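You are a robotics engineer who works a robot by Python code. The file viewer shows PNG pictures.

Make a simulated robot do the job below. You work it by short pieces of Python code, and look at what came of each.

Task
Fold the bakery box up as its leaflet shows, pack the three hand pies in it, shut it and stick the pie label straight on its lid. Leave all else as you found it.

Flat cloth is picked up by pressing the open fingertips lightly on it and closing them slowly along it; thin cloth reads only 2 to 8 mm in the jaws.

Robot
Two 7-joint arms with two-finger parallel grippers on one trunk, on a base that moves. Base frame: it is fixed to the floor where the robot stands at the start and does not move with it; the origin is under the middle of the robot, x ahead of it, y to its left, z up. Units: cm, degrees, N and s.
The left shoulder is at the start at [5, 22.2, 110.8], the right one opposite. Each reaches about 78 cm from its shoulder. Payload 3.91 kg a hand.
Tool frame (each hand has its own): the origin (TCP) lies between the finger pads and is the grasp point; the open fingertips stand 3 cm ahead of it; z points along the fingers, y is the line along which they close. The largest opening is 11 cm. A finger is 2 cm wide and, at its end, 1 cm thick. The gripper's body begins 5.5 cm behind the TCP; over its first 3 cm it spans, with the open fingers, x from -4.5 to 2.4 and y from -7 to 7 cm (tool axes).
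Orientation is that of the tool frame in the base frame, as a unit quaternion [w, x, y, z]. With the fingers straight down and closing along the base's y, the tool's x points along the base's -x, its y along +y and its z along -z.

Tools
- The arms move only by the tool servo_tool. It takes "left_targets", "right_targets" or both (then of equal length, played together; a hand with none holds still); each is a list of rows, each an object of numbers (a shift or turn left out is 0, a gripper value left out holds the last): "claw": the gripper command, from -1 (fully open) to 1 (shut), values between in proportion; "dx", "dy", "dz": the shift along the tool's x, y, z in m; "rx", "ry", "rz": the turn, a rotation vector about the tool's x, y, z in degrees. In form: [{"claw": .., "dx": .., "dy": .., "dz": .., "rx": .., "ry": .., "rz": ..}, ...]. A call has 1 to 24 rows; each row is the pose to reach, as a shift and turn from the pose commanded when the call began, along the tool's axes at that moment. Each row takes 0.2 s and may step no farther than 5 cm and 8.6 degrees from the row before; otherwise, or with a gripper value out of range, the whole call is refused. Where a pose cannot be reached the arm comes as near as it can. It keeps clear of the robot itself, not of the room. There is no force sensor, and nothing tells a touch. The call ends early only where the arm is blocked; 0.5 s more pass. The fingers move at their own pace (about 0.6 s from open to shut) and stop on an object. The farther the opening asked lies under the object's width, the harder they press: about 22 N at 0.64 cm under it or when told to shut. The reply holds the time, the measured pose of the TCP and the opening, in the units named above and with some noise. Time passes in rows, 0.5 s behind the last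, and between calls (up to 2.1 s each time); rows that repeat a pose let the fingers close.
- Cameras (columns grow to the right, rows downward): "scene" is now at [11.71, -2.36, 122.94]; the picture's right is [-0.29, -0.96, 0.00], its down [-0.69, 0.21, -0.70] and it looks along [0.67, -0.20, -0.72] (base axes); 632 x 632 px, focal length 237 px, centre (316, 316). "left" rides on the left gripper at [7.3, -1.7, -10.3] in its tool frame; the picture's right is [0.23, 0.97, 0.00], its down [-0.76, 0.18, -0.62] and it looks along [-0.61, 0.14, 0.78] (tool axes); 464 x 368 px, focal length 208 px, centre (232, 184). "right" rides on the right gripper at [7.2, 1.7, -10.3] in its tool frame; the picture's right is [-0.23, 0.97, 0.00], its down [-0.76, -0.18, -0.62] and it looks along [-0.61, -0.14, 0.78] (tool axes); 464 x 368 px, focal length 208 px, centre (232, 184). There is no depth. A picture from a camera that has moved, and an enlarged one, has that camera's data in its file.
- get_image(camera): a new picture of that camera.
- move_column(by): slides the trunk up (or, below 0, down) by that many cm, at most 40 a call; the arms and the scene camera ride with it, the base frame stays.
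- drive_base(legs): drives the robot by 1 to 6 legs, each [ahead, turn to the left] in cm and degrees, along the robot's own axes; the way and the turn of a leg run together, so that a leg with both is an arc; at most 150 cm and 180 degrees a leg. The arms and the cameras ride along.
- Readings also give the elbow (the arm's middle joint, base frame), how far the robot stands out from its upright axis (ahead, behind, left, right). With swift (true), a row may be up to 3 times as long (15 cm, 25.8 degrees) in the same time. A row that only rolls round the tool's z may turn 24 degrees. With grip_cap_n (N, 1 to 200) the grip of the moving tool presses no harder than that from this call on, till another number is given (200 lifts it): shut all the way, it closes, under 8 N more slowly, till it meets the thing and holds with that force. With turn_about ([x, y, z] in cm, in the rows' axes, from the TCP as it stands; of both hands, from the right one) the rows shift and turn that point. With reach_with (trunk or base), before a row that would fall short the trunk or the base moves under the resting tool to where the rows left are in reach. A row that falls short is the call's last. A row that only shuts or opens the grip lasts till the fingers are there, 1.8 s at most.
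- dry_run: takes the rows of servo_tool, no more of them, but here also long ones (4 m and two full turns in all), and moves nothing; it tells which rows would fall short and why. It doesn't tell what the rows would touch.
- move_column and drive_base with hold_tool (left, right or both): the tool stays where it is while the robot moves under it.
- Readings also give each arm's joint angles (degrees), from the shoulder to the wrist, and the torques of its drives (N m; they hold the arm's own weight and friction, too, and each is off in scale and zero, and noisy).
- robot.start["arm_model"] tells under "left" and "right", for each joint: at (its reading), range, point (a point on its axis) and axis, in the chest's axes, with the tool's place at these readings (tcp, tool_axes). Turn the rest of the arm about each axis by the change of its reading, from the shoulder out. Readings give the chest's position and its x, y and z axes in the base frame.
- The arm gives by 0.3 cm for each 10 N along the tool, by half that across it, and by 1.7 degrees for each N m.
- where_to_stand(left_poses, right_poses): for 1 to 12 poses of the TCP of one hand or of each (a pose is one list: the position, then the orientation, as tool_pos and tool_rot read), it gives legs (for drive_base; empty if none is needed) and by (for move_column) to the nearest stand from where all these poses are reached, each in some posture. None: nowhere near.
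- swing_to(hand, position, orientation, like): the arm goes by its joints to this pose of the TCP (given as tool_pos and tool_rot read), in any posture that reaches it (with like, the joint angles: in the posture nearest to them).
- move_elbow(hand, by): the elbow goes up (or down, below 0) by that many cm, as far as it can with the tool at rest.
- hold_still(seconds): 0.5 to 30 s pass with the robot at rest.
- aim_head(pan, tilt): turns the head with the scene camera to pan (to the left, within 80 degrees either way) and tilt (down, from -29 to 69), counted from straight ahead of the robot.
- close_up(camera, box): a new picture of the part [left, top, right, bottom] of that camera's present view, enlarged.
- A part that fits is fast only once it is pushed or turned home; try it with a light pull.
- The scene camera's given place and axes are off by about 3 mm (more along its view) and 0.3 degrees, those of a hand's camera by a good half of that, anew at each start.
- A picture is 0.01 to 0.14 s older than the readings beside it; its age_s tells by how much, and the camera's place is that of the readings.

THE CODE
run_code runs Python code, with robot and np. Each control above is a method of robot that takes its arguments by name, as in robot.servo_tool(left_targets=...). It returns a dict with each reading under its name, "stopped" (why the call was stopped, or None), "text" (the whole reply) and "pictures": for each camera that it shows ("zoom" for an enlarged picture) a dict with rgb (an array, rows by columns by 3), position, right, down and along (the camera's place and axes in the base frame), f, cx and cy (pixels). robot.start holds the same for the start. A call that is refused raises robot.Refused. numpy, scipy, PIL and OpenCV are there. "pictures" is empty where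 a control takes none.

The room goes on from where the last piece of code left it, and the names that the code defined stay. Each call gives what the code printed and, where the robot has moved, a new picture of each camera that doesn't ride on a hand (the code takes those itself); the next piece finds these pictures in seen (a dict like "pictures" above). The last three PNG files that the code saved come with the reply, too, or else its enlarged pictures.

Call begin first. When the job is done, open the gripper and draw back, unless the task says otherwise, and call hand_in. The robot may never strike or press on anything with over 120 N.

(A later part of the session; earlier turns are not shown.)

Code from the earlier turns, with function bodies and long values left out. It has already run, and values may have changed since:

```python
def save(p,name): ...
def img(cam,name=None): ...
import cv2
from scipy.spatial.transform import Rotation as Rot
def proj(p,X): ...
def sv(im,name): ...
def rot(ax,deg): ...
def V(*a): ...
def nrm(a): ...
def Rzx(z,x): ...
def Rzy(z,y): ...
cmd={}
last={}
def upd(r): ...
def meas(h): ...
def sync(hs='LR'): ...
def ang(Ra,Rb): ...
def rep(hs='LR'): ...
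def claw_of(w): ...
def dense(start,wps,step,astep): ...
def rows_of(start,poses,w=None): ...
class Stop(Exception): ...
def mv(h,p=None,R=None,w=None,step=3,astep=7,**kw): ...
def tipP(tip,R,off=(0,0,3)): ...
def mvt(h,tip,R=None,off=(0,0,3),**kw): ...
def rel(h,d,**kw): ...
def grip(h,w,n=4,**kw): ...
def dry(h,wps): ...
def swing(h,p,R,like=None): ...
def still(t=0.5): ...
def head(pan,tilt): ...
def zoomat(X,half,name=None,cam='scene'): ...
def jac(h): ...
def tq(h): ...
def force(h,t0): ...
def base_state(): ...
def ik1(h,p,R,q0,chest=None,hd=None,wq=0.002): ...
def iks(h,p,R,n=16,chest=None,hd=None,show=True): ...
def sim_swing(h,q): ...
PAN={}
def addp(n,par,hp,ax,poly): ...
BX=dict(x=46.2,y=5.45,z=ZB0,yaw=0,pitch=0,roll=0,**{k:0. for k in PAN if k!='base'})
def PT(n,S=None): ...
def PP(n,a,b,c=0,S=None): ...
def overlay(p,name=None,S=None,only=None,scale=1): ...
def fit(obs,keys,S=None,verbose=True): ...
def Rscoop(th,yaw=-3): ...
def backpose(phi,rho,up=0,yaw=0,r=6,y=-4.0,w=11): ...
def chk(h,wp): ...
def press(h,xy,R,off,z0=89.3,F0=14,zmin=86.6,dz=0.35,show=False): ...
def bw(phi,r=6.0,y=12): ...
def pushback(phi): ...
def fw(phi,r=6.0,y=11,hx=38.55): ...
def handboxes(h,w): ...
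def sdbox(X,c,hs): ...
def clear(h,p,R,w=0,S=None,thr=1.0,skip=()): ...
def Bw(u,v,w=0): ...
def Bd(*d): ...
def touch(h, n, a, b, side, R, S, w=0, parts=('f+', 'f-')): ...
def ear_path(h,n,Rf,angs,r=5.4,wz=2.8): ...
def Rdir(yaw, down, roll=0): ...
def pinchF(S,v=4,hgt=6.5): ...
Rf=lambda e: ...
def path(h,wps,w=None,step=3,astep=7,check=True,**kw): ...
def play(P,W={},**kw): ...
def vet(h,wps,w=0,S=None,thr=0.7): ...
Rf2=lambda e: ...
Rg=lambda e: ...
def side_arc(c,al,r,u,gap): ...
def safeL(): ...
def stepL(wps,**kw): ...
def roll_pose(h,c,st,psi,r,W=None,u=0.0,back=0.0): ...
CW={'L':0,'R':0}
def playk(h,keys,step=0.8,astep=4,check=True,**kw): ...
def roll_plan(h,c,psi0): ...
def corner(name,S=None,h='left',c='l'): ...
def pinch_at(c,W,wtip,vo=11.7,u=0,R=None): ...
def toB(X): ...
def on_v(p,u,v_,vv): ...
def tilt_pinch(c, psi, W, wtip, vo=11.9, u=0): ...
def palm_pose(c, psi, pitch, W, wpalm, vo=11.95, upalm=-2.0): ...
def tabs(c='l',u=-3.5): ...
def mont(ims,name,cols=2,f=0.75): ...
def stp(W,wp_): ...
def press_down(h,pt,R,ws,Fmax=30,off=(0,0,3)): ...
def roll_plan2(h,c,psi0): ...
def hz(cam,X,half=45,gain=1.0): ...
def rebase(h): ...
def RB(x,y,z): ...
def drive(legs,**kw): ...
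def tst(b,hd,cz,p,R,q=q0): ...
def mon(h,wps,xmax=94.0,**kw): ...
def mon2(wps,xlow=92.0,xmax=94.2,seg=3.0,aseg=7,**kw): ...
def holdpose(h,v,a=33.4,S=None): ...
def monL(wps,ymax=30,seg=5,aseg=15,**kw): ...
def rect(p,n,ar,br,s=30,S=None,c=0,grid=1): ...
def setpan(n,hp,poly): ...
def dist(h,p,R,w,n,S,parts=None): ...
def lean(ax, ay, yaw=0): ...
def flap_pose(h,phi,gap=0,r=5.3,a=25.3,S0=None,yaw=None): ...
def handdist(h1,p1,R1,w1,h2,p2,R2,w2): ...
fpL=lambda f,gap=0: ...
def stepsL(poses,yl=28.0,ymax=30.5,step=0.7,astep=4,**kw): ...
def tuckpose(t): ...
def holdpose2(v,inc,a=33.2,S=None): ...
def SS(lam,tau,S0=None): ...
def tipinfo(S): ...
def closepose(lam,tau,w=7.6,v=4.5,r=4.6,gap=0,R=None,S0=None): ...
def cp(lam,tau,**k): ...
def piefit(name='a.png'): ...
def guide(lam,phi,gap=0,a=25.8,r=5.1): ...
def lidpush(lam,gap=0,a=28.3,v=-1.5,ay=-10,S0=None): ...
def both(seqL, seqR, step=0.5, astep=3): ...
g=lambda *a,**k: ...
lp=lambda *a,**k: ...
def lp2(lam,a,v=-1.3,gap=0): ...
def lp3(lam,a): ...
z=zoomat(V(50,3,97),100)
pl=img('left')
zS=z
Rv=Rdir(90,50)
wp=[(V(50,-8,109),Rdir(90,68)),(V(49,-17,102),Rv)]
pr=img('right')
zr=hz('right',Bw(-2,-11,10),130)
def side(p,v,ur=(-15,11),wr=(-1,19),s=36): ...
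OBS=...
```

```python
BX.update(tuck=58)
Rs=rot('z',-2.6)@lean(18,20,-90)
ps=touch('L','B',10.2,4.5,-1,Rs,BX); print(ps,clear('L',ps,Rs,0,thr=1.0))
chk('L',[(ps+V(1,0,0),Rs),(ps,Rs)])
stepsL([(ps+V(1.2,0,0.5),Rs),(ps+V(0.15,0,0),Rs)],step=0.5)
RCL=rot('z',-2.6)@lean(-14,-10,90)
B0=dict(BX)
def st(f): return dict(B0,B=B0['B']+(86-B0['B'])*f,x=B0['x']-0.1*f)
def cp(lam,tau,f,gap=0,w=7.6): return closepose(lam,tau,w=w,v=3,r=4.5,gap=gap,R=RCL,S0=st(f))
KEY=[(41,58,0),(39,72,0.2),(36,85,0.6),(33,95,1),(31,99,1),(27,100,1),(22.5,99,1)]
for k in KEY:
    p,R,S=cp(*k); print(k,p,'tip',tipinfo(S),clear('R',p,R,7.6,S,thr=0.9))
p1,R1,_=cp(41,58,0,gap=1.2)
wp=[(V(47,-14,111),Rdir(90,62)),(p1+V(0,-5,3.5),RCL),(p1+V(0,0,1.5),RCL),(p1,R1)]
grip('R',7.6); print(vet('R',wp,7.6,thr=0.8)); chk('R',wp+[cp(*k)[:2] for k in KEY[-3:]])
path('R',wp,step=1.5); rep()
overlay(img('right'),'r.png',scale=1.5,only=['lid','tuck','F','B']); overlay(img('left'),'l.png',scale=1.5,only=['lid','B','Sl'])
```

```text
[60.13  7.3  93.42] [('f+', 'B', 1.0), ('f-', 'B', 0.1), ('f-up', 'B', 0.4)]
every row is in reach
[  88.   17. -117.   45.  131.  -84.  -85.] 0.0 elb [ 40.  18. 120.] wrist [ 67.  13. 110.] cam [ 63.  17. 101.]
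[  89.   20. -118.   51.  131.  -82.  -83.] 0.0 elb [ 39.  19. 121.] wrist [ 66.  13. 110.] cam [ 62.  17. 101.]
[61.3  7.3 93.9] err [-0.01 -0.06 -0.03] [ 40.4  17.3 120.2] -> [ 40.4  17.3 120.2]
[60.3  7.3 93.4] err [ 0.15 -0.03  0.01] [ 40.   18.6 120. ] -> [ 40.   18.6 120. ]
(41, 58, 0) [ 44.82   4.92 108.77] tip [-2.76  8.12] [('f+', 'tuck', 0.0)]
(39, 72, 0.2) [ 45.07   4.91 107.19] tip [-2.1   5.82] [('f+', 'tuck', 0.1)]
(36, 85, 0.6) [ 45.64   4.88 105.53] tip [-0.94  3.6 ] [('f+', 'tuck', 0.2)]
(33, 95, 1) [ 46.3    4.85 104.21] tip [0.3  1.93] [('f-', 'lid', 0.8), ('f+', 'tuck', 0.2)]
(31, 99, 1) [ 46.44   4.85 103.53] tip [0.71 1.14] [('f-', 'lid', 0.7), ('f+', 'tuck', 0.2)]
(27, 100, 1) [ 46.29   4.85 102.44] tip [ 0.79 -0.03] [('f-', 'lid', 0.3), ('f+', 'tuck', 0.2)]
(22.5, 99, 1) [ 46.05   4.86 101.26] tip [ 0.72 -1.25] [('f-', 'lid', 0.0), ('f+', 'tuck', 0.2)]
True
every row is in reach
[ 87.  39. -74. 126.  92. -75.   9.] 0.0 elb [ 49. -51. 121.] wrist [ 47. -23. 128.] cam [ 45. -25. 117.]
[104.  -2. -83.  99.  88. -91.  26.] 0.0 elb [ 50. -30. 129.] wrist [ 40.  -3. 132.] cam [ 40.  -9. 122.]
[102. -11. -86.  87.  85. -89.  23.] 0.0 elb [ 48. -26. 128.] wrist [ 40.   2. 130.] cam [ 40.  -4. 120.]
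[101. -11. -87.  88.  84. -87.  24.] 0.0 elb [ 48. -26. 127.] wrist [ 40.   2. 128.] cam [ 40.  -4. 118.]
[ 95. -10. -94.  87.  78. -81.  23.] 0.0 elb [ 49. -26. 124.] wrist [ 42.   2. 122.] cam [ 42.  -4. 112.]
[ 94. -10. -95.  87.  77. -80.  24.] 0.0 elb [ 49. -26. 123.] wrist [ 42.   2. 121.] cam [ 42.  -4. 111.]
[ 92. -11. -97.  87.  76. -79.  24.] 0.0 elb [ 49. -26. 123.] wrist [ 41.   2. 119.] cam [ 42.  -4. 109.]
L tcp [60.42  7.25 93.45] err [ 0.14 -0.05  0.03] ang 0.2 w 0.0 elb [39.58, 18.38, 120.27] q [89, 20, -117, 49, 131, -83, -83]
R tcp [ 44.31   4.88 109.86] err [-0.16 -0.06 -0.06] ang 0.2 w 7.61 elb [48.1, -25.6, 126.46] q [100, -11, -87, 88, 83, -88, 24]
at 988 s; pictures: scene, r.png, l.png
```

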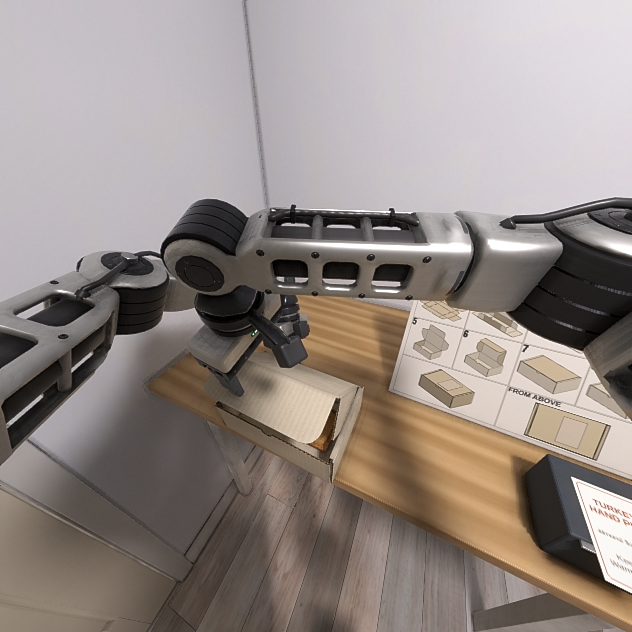

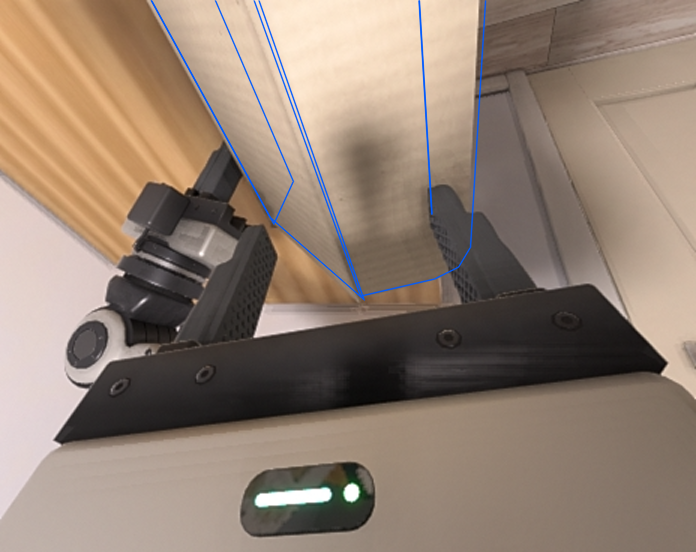

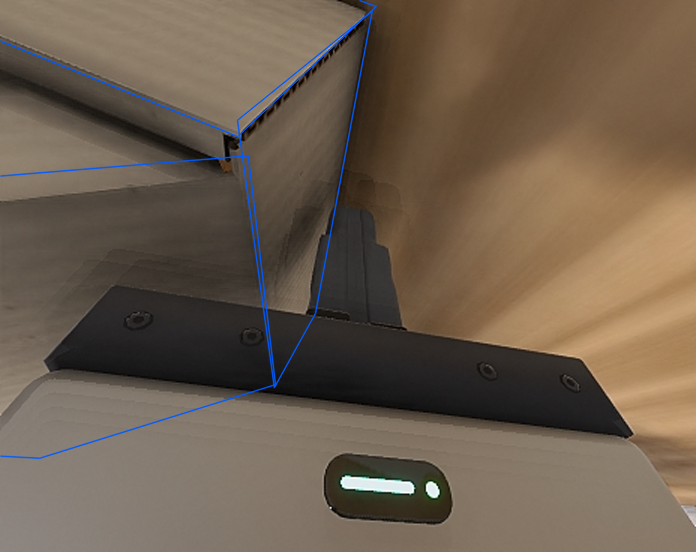

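```python
mv('L',ps+V(-0.1,0,0),Rs,step=0.3)
c2=lambda *a,**k: cp(*a,**k)[:2]
path('R',[c2(42,58,0),c2(39,72,0.2),c2(36,85,0.6),c2(33,95,1)],step=0.35); rep()
S=cp(33,95,1)[2]
overlay(img('right'),'r.png',S=S,scale=1.5,only=['lid','tuck','F']); overlay(img('left'),'l.png',S=S,scale=1.5,only=['lid','B','Sl'])
z=zoomat(V(46,0,97),85); overlay(z,'a.png',S=S,only=['lid','tuck','F'])
```

```text
L tcp [60.    7.24 93.34] err [-0.03 -0.06 -0.08] ang 0.3 w 0.0 elb [39.14, 18.75, 120.35] q [89, 20, -117, 51, 130, -82, -82]
R tcp [ 46.25   4.8  104.26] err [-0.05 -0.05  0.05] ang 0.2 w 7.69 elb [48.77, -26.41, 123.3] q [94, -10, -92, 87, 78, -83, 22]
at 993 s; pictures: scene, r.png, l.png, a.png
```

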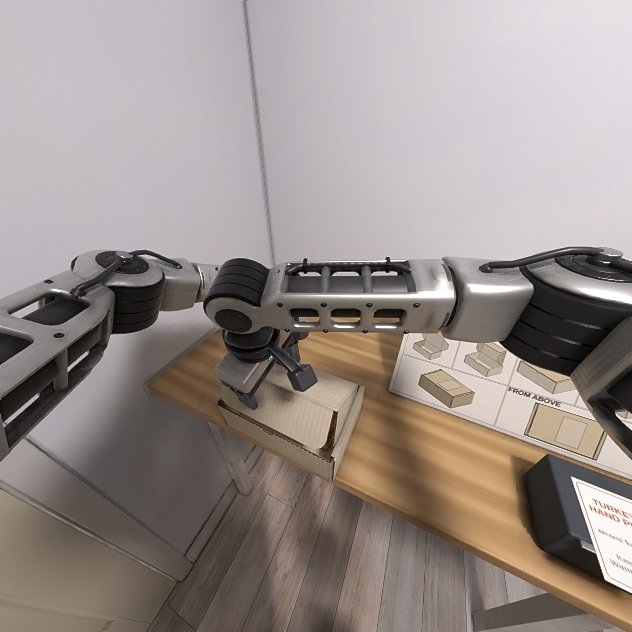

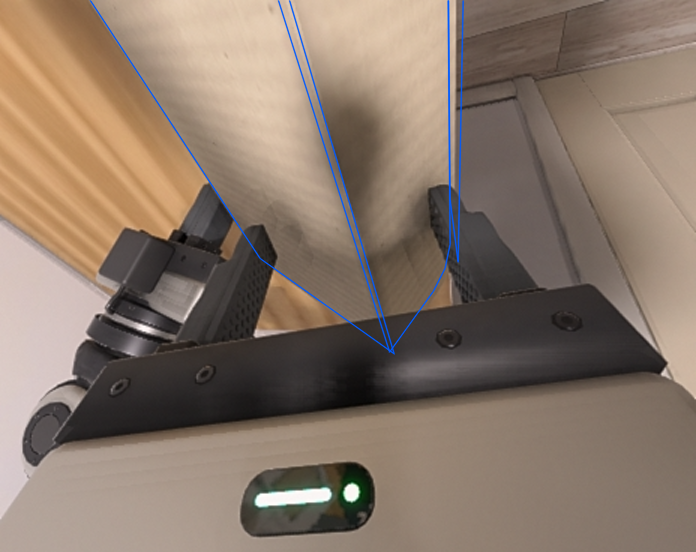

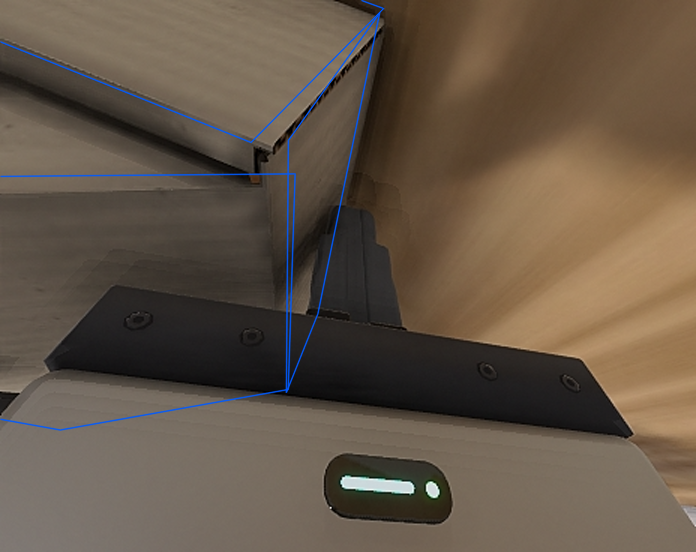

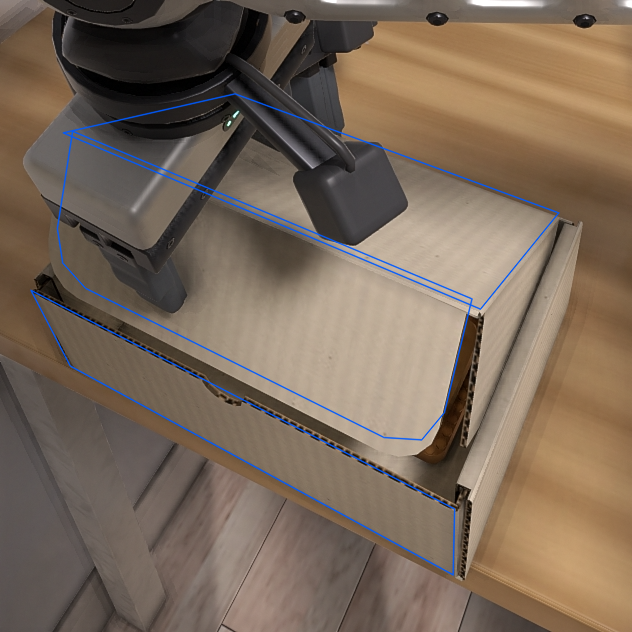

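```python
rel('R',(0.42,-0.02,-0.28),step=0.2); rep('R')
zr=robot.close_up(camera='right',box=[232,0,392,127])['pictures']['zoom']; save(zr,'r.png')
z=zoomat(V(44,-5,96),50); save(z,'a.png')
pl=img('left'); sv(cv2.resize(np.clip(np.asarray(pl['rgb'])*1.3,0,255).astype('uint8'),None,fx=1.5,fy=1.5),'l.png')
```

```text
R tcp [ 46.61   4.88 104.02] err [-0.11  0.05  0.09] ang 0.3 w 7.7 elb [48.73, -26.34, 123.4] q [94, -10, -92, 87, 78, -83, 22]
at 994 s; pictures: scene, r.png, a.png, l.png
```

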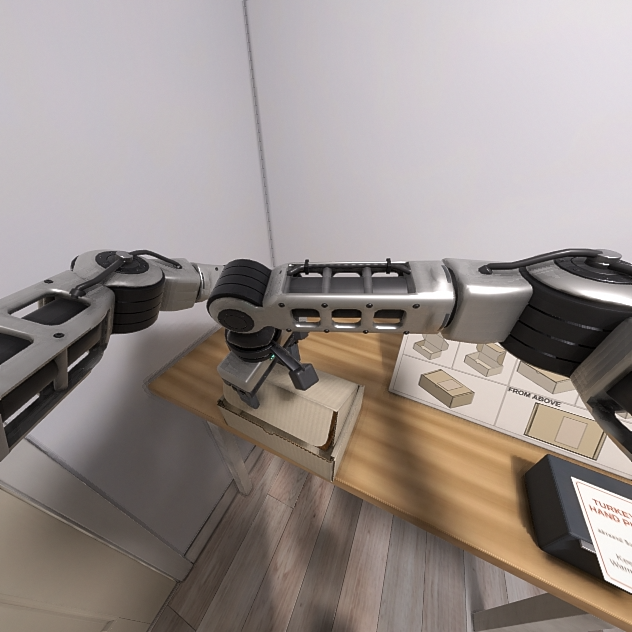

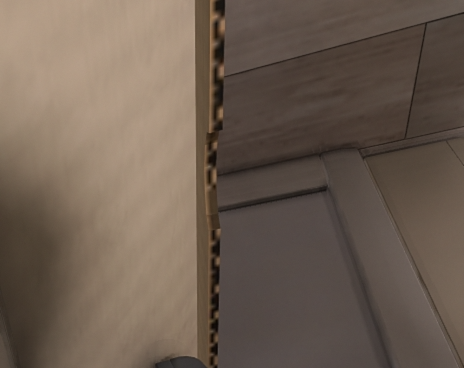

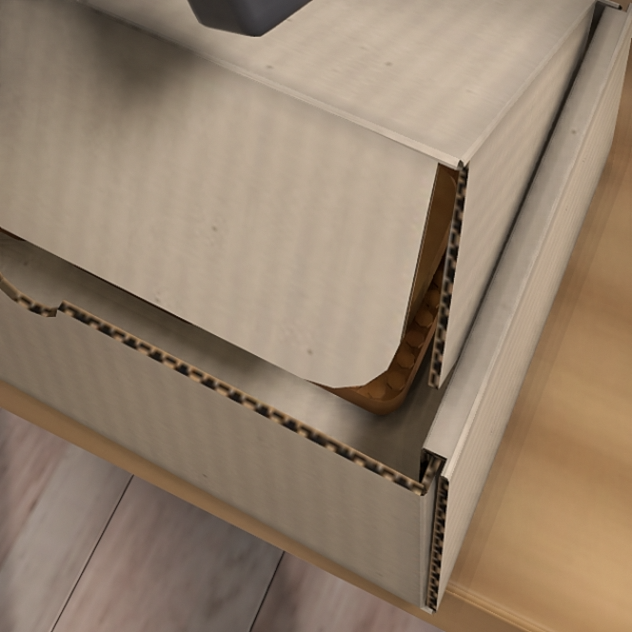

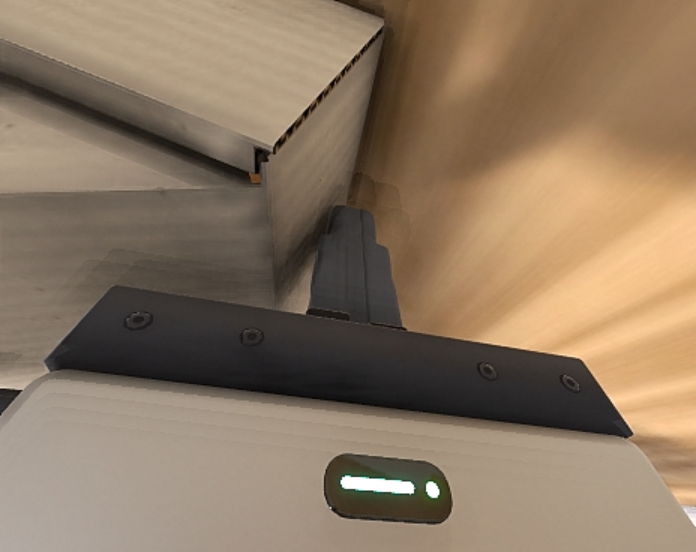

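```python
BX.update(x=50.22,B=90.3,F=86.5)
Hx=PP('lid',15.45,3,-0.15); ax=PT('base')[0][:,1]; print(Hx)
def swingA(deg,inw=0,off=(0,3.85,3)):
    p,R=cmd['R']; A=p+R@V(*off); d=A-Hx; d=d-ax*(d@ax); Q=Rot.from_rotvec(-ax*np.radians(deg)).as_matrix()
    d2=Q@d*(1-inw/np.linalg.norm(d)); return p+(d2-d),R
ims=[]
for deg,inw in ((4,0.12),(4,0.0)):
    mv('R',*swingA(deg,inw),step=0.3); rep('R')
    ims+=[cv2.resize(np.asarray(robot.close_up(camera='right',box=[200,0,400,159])['pictures']['zoom']['rgb']).astype('uint8'),(632,500)),np.asarray(zoomat(V(45,-4,96),60)['rgb'])[60:560]]
mont(ims,'a.png',2,0.95)
```

```text
[58.26  4.91 95.92]
R tcp [ 46.46   4.64 102.83] err [-0.11 -0.2  -0.05] ang 0.3 w 7.7 elb [48.87, -26.35, 122.91] q [92, -10, -94, 87, 76, -82, 22]
R tcp [ 46.34   5.01 101.84] err [-0.05  0.16 -0.01] ang 0.3 w 7.64 elb [48.61, -25.96, 122.26] q [92, -10, -94, 87, 75, -81, 23]
at 996 s; pictures: scene, a.png
```

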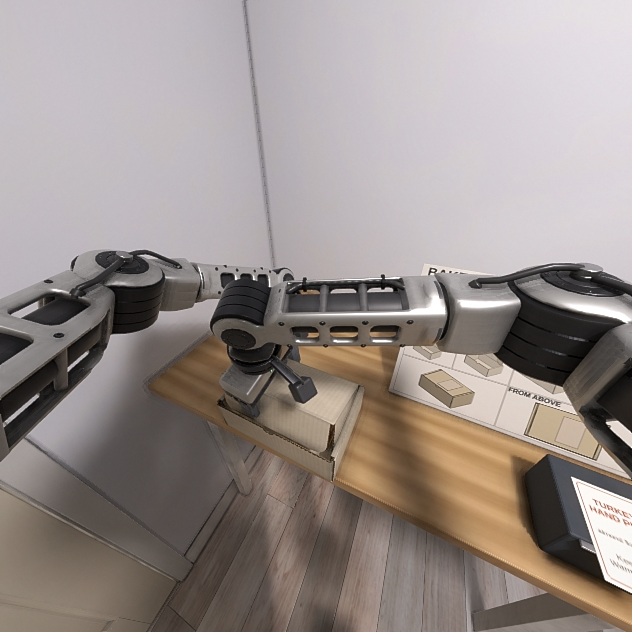

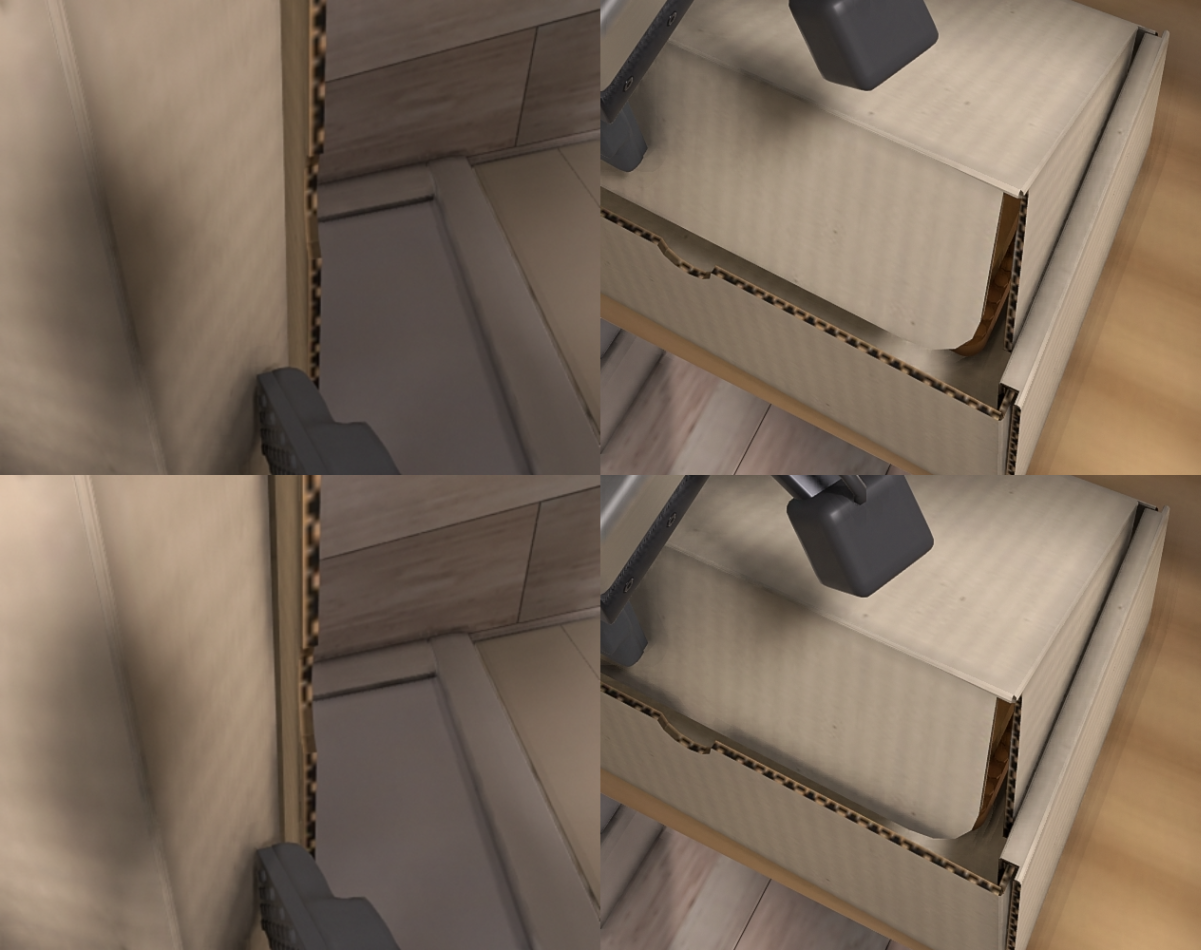

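```python
mv('R',*swingA(3.3,-0.2),step=0.3); rep('R')
z=zoomat(V(48,-4,96),70); save(z,'a.png')
pr=img('right'); S=SS(21,99); overlay(pr,'r.png',S=S,scale=1.6,only=['lid','tuck','F'])
Rn,t=PT('lid',S); p,R=meas('R'); print('rear finger on lid',[((p+R@V(x,-3.82,3)-t)@Rn).round(2) for x in(-1,1)])
print([proj(z,PP('lid',30.9,-10.9,-0.3,SS(l,99))).round(0) for l in (19,21,23,25)])
```

```text
R tcp [ 46.18   4.73 100.85] err [ 0.09 -0.13 -0.16] ang 0.4 w 7.79 elb [48.6, -25.77, 121.82] q [91, -10, -96, 87, 74, -81, 24]
rear finger on lid [array([23.72,  3.69, -0.37]), array([23.56,  1.72, -0.06])]
[array([376., 399.]), array([379., 386.]), array([382., 372.]), array([385., 358.])]
at 997 s; pictures: scene, a.png, r.png
```

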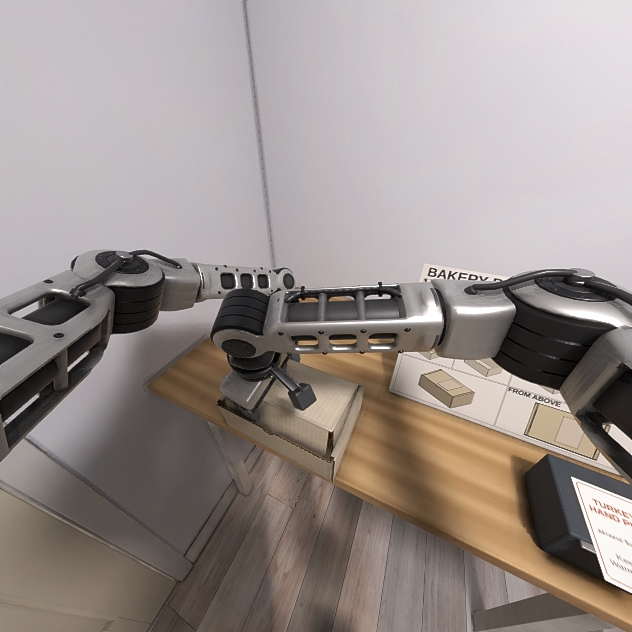

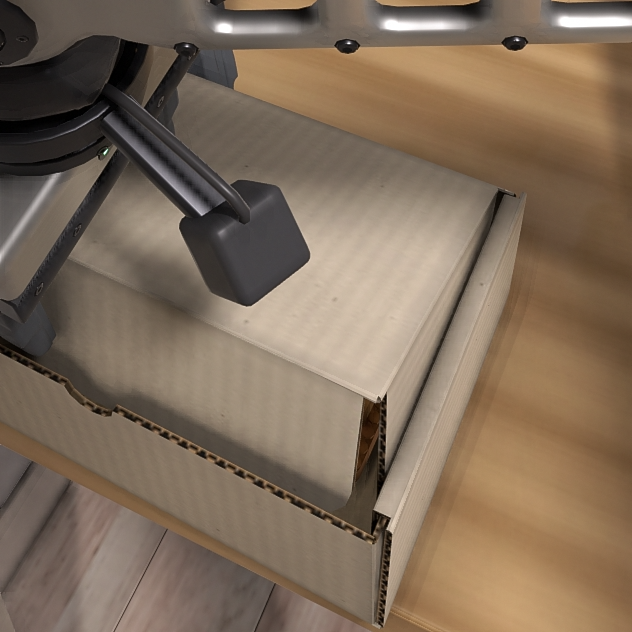

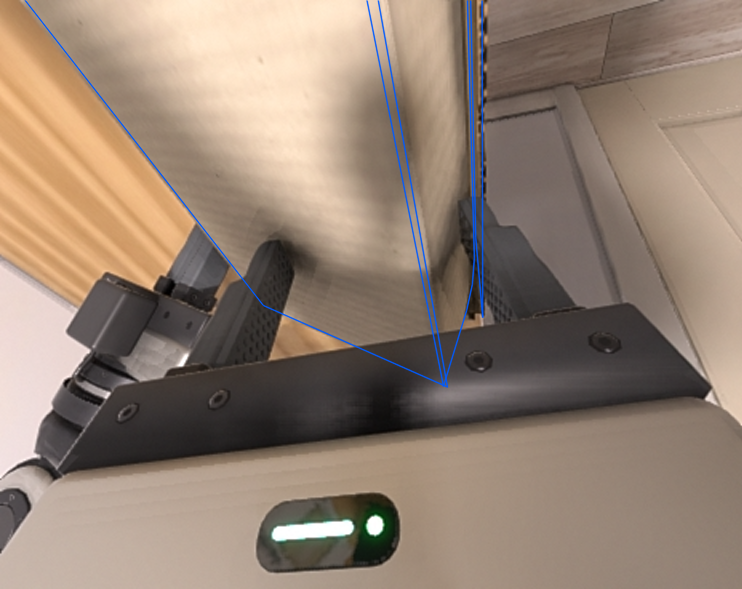

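```python
p,R=cmd['R']; Bpt=p+R@V(1,-3.8,3); print(Bpt)
R2_=rot('z',-2.6)@lean(-7,-10,90)
def fromB(B,R,w): return (B-R@V(1,-w/2,3),R,w)
CW['R']=7.6
playk('R',[fromB(Bpt+V(0,0,-0.1),R2_,10.8)],step=0.4,astep=1.2); rep('R')
a=zoomat(V(48,-4,96),70)['rgb']
def Bat(dl):
    d=Bpt+V(0,0,-0.1)-Hx; d0=d-ax*(d@ax); Q=Rot.from_rotvec(-ax*np.radians(dl)).as_matrix(); return Bpt+V(0,0,-0.1)+(Q@d0-d0)
print([Bat(d).round(2) for d in (8,15,18)])
t0=tq('R')
path('R',[fromB(Bat(d),R2_,10.8)[:2] for d in (5,10,14)],step=0.25); rep('R'); print(force('R',t0))
b=zoomat(V(48,-4,96),70)['rgb']; mont([a,b],'a.png',2,0.95)
overlay(img('right'),'r.png',S=SS(4,90),scale=1.6,only=['lid','F'])
```

```text
[50.49  4.1  98.88]
R tcp [ 44.81   4.75 101.29] err [ 0.03 -0.14  0.06] ang 0.6 w 10.83 elb [48.93, -26.25, 121.69] q [88, -10, -94, 86, 78, -80, 21]
[array([50.16,  4.12, 97.67]), array([50.01,  4.12, 96.68]), array([49.98,  4.13, 96.25])]
R tcp [44.47  4.79 99.34] err [ 0.15 -0.12  0.06] ang 0.7 w 10.83 elb [49.05, -26.37, 120.46] q [86, -10, -96, 87, 76, -78, 22]
[ 0.79  2.62 -2.87]
at 1001 s; pictures: scene, a.png, r.png
```

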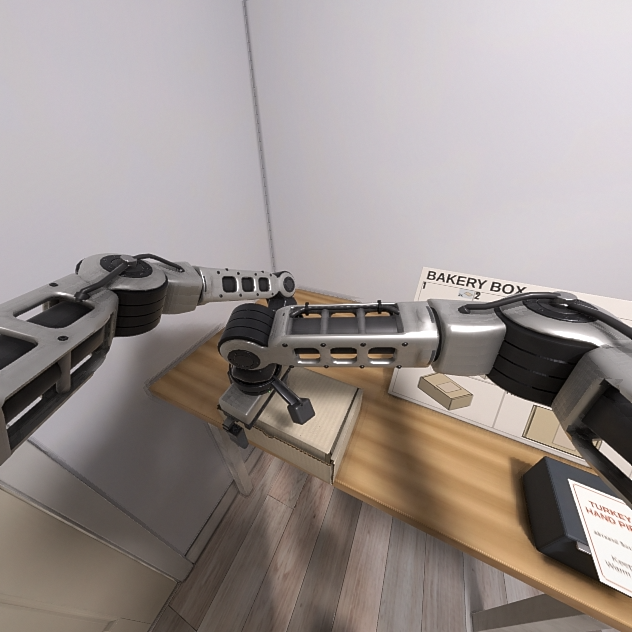

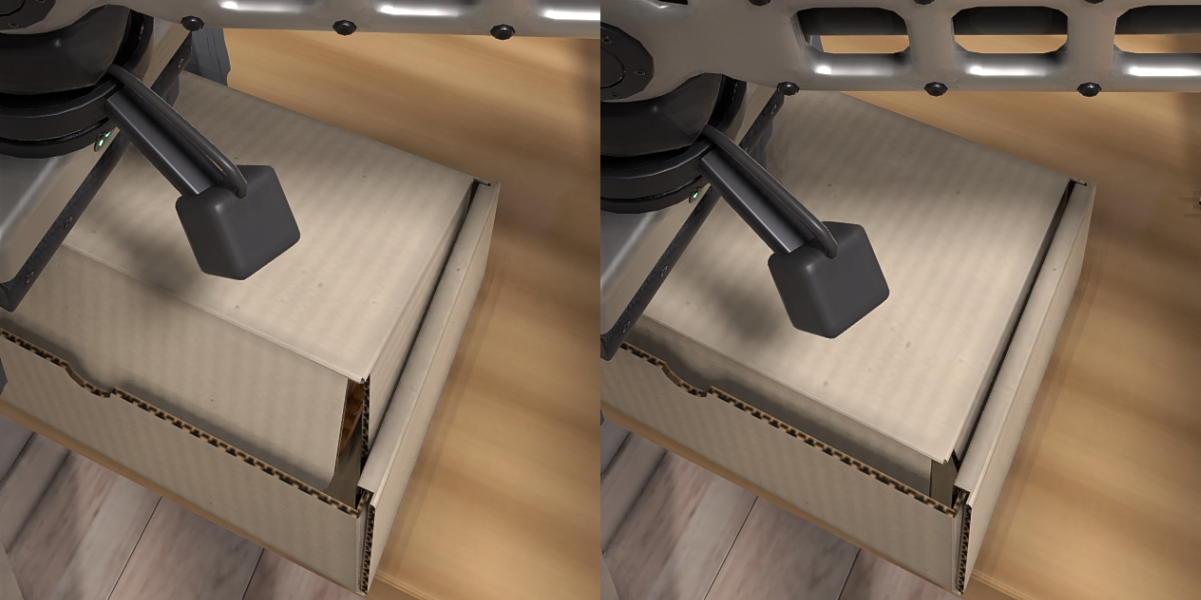

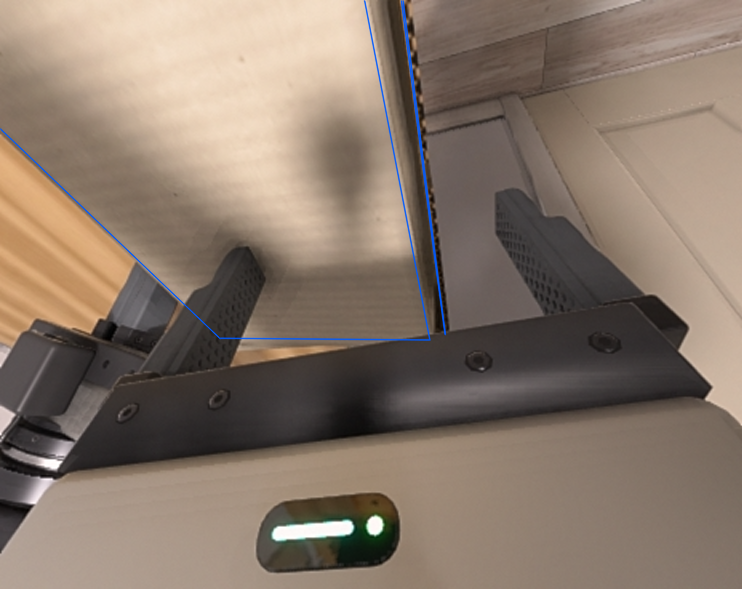

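```python
for d in (16,17.5,19):
    mv('R',*fromB(Bat(d),R2_,10.8)[:2],step=0.15); print(d,meas('R')[0]-cmd['R'][0],force('R',t0),last['right_gripper_width'])
    if force('R',t0)[2]<-11: break
a=zoomat(V(48,-4,96),70)['rgb']
upd(robot.hold_still(seconds=3))
rel('R',(0,0,1.5),step=0.3); rel('R',(0,-3,5),step=1.5)
b=zoomat(V(48,-4,96),70)['rgb']; mont([a,b],'a.png',2,0.95)
```

```text
16 [ 0.17 -0.09 -0.15] [ 0.87  1.96 -1.9 ] 10.82
17.5 [-0.06 -0.06 -0.18] [ 0.14  3.47 -2.  ] 10.82
19 [ 0.01 -0.03 -0.1 ] [ 0.81  0.63 -1.05] 10.83
at 1009 s; pictures: scene, a.png
```

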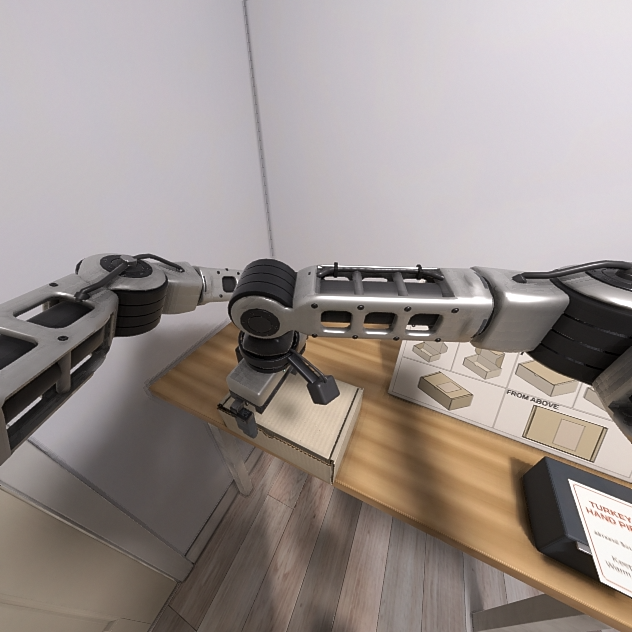

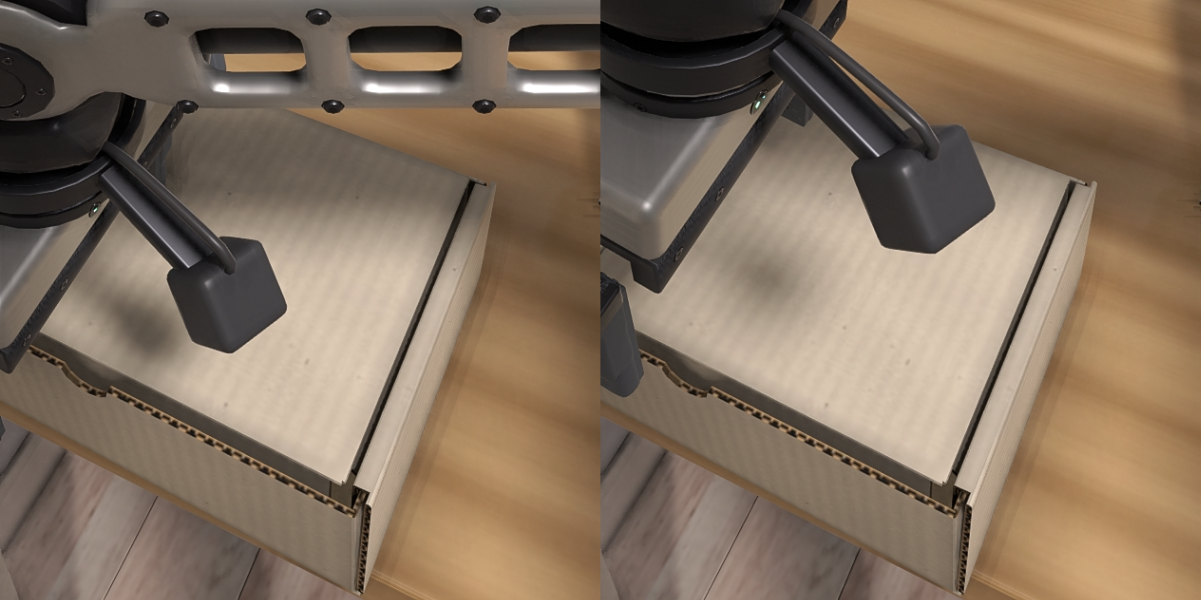

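```python
BX.update(SS(0,87)); BX.update(dl=89,dr=89)
mv('R',V(47,-17,105),Rdir(90,48),w=9,step=2); rep('R')
stepsL(dense(cmd['L'],[(cmd['L'][0]+V(1.2,0,1),Rs),(V(60,10,104),Rs),(V(56,14,110),lean(0,12,-60))],3,12),step=1.5,astep=6)
mv('R',V(48,-19,99),Rdir(90,42),step=2); rep('R')
zr=hz('right',Bw(0,-11,7),130); save(zr,'b.png'); sv(side(zr,-11.2,(-11,11),(-1,12),44),'a.png')
```

```text
R tcp [ 47.02 -16.92 104.87] err [ 0.02  0.08 -0.13] ang 0.2 w 8.99 elb [44.15, -58.49, 118.4] q [73, 56, -81, 133, 81, -50, -3]
[61.2  7.3 94.4] err [-0.09 -0.17  0.07] [ 39.8  17.5 121.1] -> [ 39.8  17.5 121.1]
[60.9  8.  96.8] err [-0.04 -0.12 -0.07] [ 39.6  18.7 122.4] -> [ 39.6  18.7 122.4]
[60.6  8.6 99.2] err [-0.02  0.   -0.12] [ 39.   19.6 123.8] -> [ 39.   19.6 123.8]
[ 60.3   9.3 101.6] err [-0.05 -0.12 -0.09] [ 38.4  20.4 125.6] -> [ 38.4  20.4 125.6]
[ 60.  10. 104.] err [-0.18 -0.12 -0.05] [ 37.8  21.  126.5] -> [ 37.8  21.  126.5]
[ 59.   11.  105.5] err [-0.19 -0.12 -0.09] [ 35.6  23.5 128.4] -> [ 35.6  23.5 128.4]
[ 58.  12. 107.] err [-0.18  0.01  0.03] [ 33.5  25.5 130.5] -> [ 33.5  25.5 130.5]
[ 57.   13.  108.5] err [-0.23 -0.05 -0.12] [ 31.1  26.9 131.8] -> [ 31.1  26.9 131.8]
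[ 56.  14. 110.] err [-0.06 -0.15  0.04] [ 29.2  27.7 133.4] -> [ 29.2  27.7 133.4]
R tcp [ 48.06 -19.12  98.78] err [ 0.06 -0.12 -0.22] ang 0.3 w 8.99 elb [40.93, -60.89, 115.64] q [62, 62, -85, 128, 82, -36, -19]
at 1020 s; pictures: scene, b.png, a.png
```

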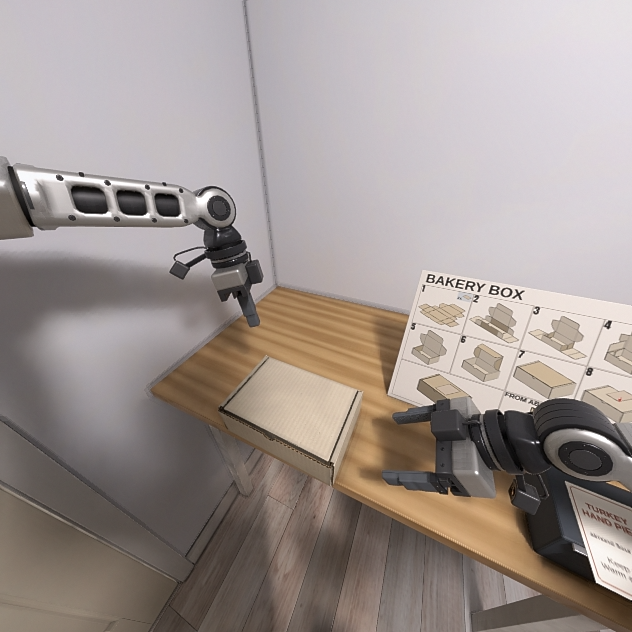

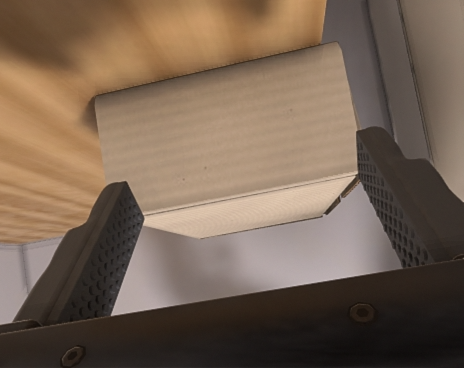

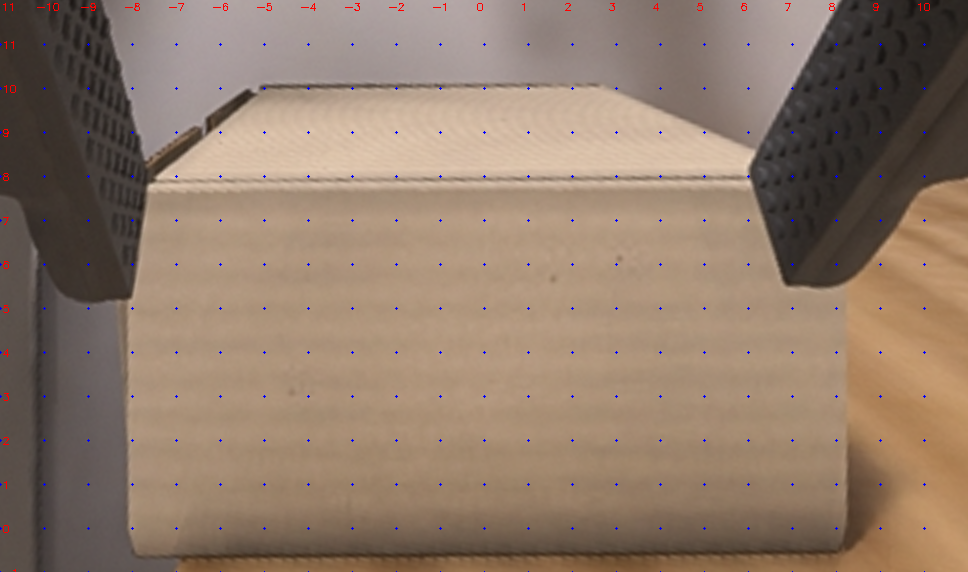

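```python
RPu=lean(-16,0,0)
def pushpose(x,z=90.3): return tipP(V(x,2.3,z),RPu),RPu
wp=[(V(42,-15,106),Rdir(60,62)),(V(38.5,-3,102),Rdir(15,72)),(pushpose(39.2,97)[0],RPu),pushpose(39.6)]
print(vet('R',wp,10,thr=0.7)); chk('R',wp+[pushpose(43.6)])
print(clear('R',*pushpose(40.6),10,thr=1.0))
```

```text
True
every row is in reach
[ 79.  34. -81. 142.  63. -84.  58.] 0.26 elb [ 50. -48. 119.] wrist [ 38. -22. 123.] cam [ 35. -24. 112.]
[  74.   -6.  -87.  112.   60. -107.  109.] 0.0 elb [ 49. -28. 115.] wrist [ 33.  -5. 120.] cam [ 28.  -4. 110.]
[  71.  -17.  -87.   94.   58. -107.  117.] 0.0 elb [ 46. -23. 114.] wrist [ 33.   2. 118.] cam [ 29.   4. 108.]
[ 66. -15. -95.  90.  52. -99. 116.] 0.0 elb [ 45. -24. 112.] wrist [ 34.   2. 111.] cam [ 29.   4. 101.]
[ 68. -13. -94.  86.  53. -96. 110.] 0.0 elb [ 46. -25. 112.] wrist [ 38.   2. 111.] cam [ 33.   4. 101.]
[('f+', 'F', 0.7), ('f-', 'F', 0.2), ('f-up', 'F', 0.7), ('f-', 'tuck', 0.5)]
at 1020 s; pictures: scene
```

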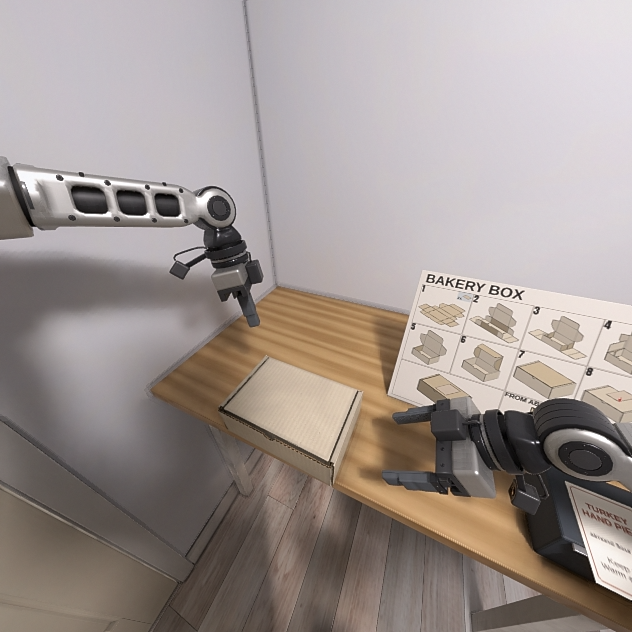

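```python
wp[0]=(V(43.5,-13,106),Rdir(60,64))
path('R',wp,w=10,step=2); rep('R')
a=overlay(img('right'),scale=1.3,only=['F','lid'])
mv('R',*pushpose(43.3),step=0.3); rep('R')
mv('R',*pushpose(41,91),step=0.8)
BX.update(x=52.3,yaw=0)
b=overlay(img('right'),scale=1.3,only=['F','lid']); mont([a,b],'r.png',2,1)
path('R',[(pushpose(40,99)[0],RPu),(V(47,-2,108),Rdir(20,85))],step=2); rep('R')
z=zoomat(V(52,2,94),80); overlay(z,'a.png',only=['F','lid','Pr','Pl'])
```

```text
R tcp [38.89  2.37 93.04] err [ 0.12  0.07 -0.14] ang 0.3 w 9.98 elb [45.95, -23.82, 113.91] q [72, -16, -100, 89, 59, -93, 119]
R tcp [42.59  2.28 93.13] err [ 0.12 -0.02 -0.05] ang 0.3 w 9.98 elb [46.52, -24.84, 114.65] q [73, -14, -98, 86, 60, -91, 114]
R tcp [ 47.05  -2.19 108.03] err [ 0.05 -0.19  0.03] ang 0.4 w 9.98 elb [50.53, -30.74, 122.02] q [86, 0, -80, 93, 81, -99, 84]
at 1031 s; pictures: scene, r.png, a.png
```

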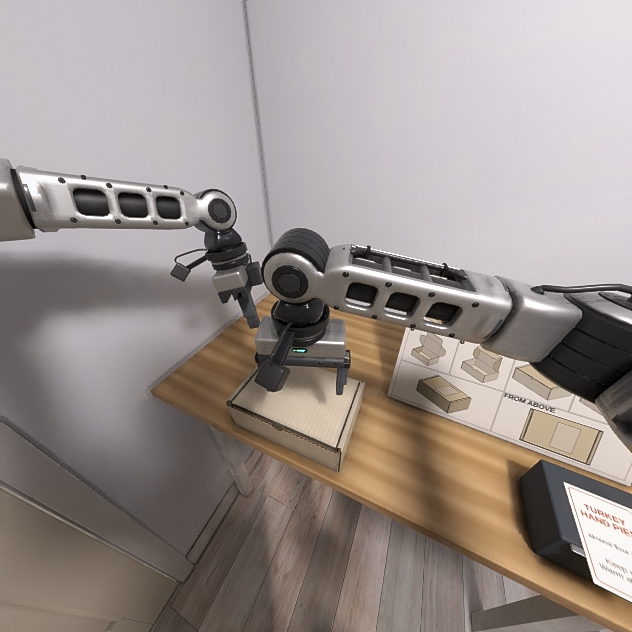

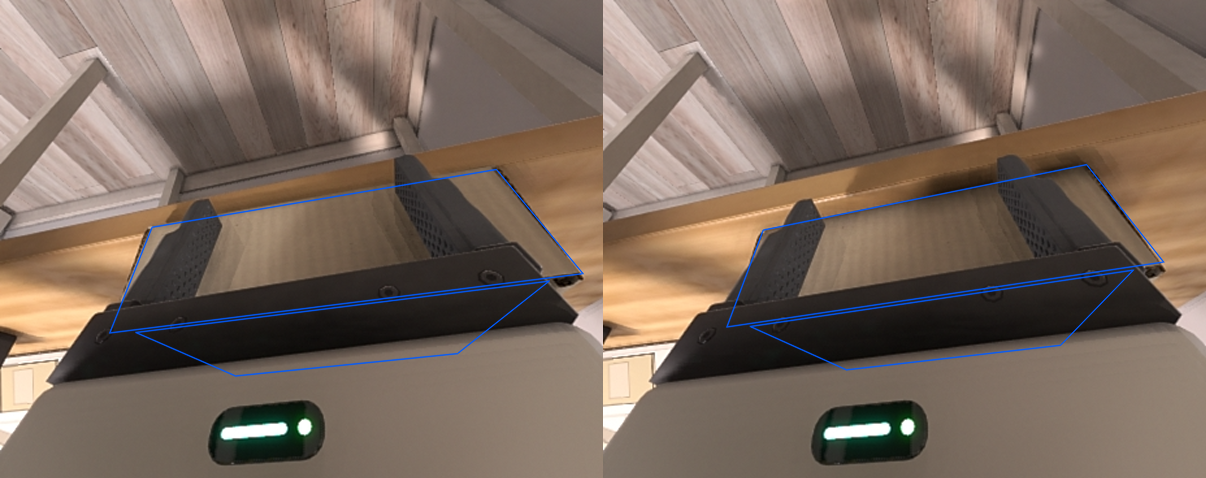

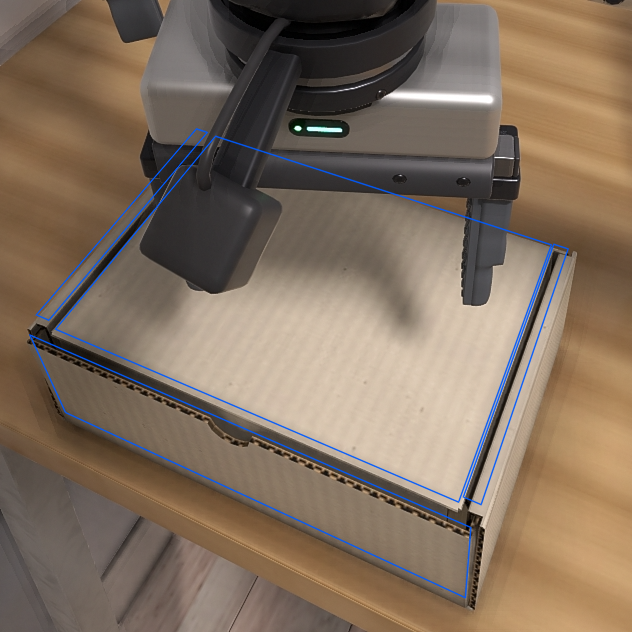

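```python
for roll in (90,-90):
    Rk=Rdir(-4,0,roll); Rl=Rdir(0,9,roll); print('roll',roll,'camera side',Rk[:,0].round(1))
    for nm,b,hd,p,R in (('pick',(-4,-56),-5,tipP(V(42.8,-44.3,97),Rk),Rk),('place',(1,-21),18,tipP(V(48.2,0.3,97.4),Rl),Rl)):
        for q0 in ([0,10,0,90,0,-20,0],[0,10,0,90,0,20,0],[0,10,0,90,90,-20,0],[0,10,0,90,-90,-20,0]):
            q,e,pts=ik1('L',p,R,np.array(q0,float),V(b[0],b[1],121),hd); print('  ',nm,q.round(0),round(e,2),pts[3].round(0),pts[5].round(0))
```

```text
roll 90 camera side [ 0.1  1.  -0. ]
   pick [-20.   6. -18. 124. -59. -24. -34.] 0.0 [ -5. -31.  92.] [ 21. -43.  97.]
   pick [-22.  -1. -14. 124. -51. -17. -47.] 0.0 [ -7. -35.  93.] [ 21. -43.  97.]
   pick [-24. -13.  -8. 124. -15. -10. -90.] 0.0 [ -8. -40.  94.] [ 21. -43.  97.]
   pick [-16.  15. -25. 124. -63. -33. -24.] 0.0 [ -3. -27.  93.] [ 21. -43.  97.]
   place [  8.  21. -38. 117. -24. -39. -46.] 0.0 [ 1. 12. 93.] [ 26.   0. 101.]
   place [  7.  19. -36. 117. -22. -38. -50.] 0.0 [ 1. 11. 93.] [ 26.   0. 101.]
   place [  2.  11. -28. 117. -15. -35. -65.] 0.0 [-0.  7. 92.] [ 26.   0. 101.]
   place [ 13.  26. -44. 117. -27. -42. -36.] 0.0 [ 3. 15. 95.] [ 26.   0. 101.]
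roll -90 camera side [-0.1 -1.  -0. ]
   pick [-25. -21.  -3. 124.  27. -11.  43.] 0.0 [ -8. -44.  95.] [ 21. -43.  97.]
   pick [-25. -21.  -3. 124.  27. -11.  43.] 0.0 [ -8. -44.  95.] [ 21. -43.  97.]
   pick [-19.   9. -20. 124. 119.  27. -30.] 0.0 [ -4. -30.  92.] [ 21. -43.  97.]
   pick [ -25.  -19.   -4.  124. -162.   10. -127.] 0.0 [ -8. -43.  95.] [ 21. -43.  97.]
   place [ -8. -21.  -7. 117.  17. -35.  52.] 0.0 [ 0. -9. 93.] [ 26.   0. 101.]
   place [ -8. -21.  -7. 117.  17. -35.  52.] 0.0 [ 0. -9. 93.] [ 26.   0. 101.]
   place [ -8. -21.  -7. 117.  17. -35.  52.] 0.01 [ 0. -9. 93.] [ 26.   0. 101.]
   place [  -8.  -21.   -6.  116. -162.   35. -129.] 0.14 [ 0. -9. 93.] [ 26.   0. 101.]
at 1031 s; pictures: none, as the robot has not moved
```

```python
c,hd=base_state()
wp=[(RB(40,-18,114),Rdir(hd+10,80))]
chk('R',wp); path('R',wp,w=0); rep('R')
drive([[-23,0]]); drive([[0,-88]]); rep()
c,hd=base_state()
pL=RB(46,17,104); RL=Rdir(hd,5,90)
q,e,pts=ik1('L',pL,RL,np.array([-5,15,-25,124,-45,-33,-35.])); print(q.round(0),e,pts[3]); sim_swing('L',q)
head(30,45)
```

```text
every row is in reach
[  87.   49.  -68.  119.   89. -103.   58.] 0.0 elb [ 47. -56. 123.] wrist [ 52. -29. 133.] cam [ 47. -29. 123.]
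R tcp [ 55.61 -27.81 114.03] err [ 0.2  -0.01  0.03] ang 0.1 w 0.01 elb [46.48, -56.13, 124.16] q [92, 50, -72, 118, 92, -101, 58]
None at [ -9.97 -22.67 122.91] hd 11.2 [55.2, 29.3, 49.0, 50.3]
None at [ -9.96 -22.67 122.91] hd -75.7 [55.2, 29.3, 48.9, 50.4]
L tcp [ 24.24 -64.32 109.96] err [0. 0. 0.] ang 0.0 w 0.0 elb [36.73, -36.67, 132.86] q [119, 44, -123, 87, 123, -75, -38]
R tcp [-17.44 -65.99 113.93] err [0. 0. 0.] ang 0.0 w 0.01 elb [-46.01, -58.29, 124.25] q [92, 50, -72, 118, 92, -101, 58]
[ -4.  21. -25. 130. -34. -47. -43.] 0.00073078018738545 [ 22.44 -19.6   94.79]
  tcp [ 24. -64. 110.] z [-0.2 -0.  -1. ] elb [ 37. -37. 133.]
  tcp [ 16. -66. 100.] z [-0.1 -0.1 -1. ] elb [ 36. -41. 124.]
  tcp [  7. -68.  97.] z [-0.2 -0.4 -0.9] elb [ 34. -42. 114.]
  tcp [  2. -69.  99.] z [-0.4 -0.7 -0.6] elb [ 31. -38. 105.]
  tcp [  6. -68. 102.] z [-0.2 -0.9 -0.3] elb [ 27. -30.  98.]
  tcp [ 18. -63. 104.] z [ 0.2 -1.  -0.1] elb [ 22. -20.  95.]
at 1041 s; pictures: scene
```

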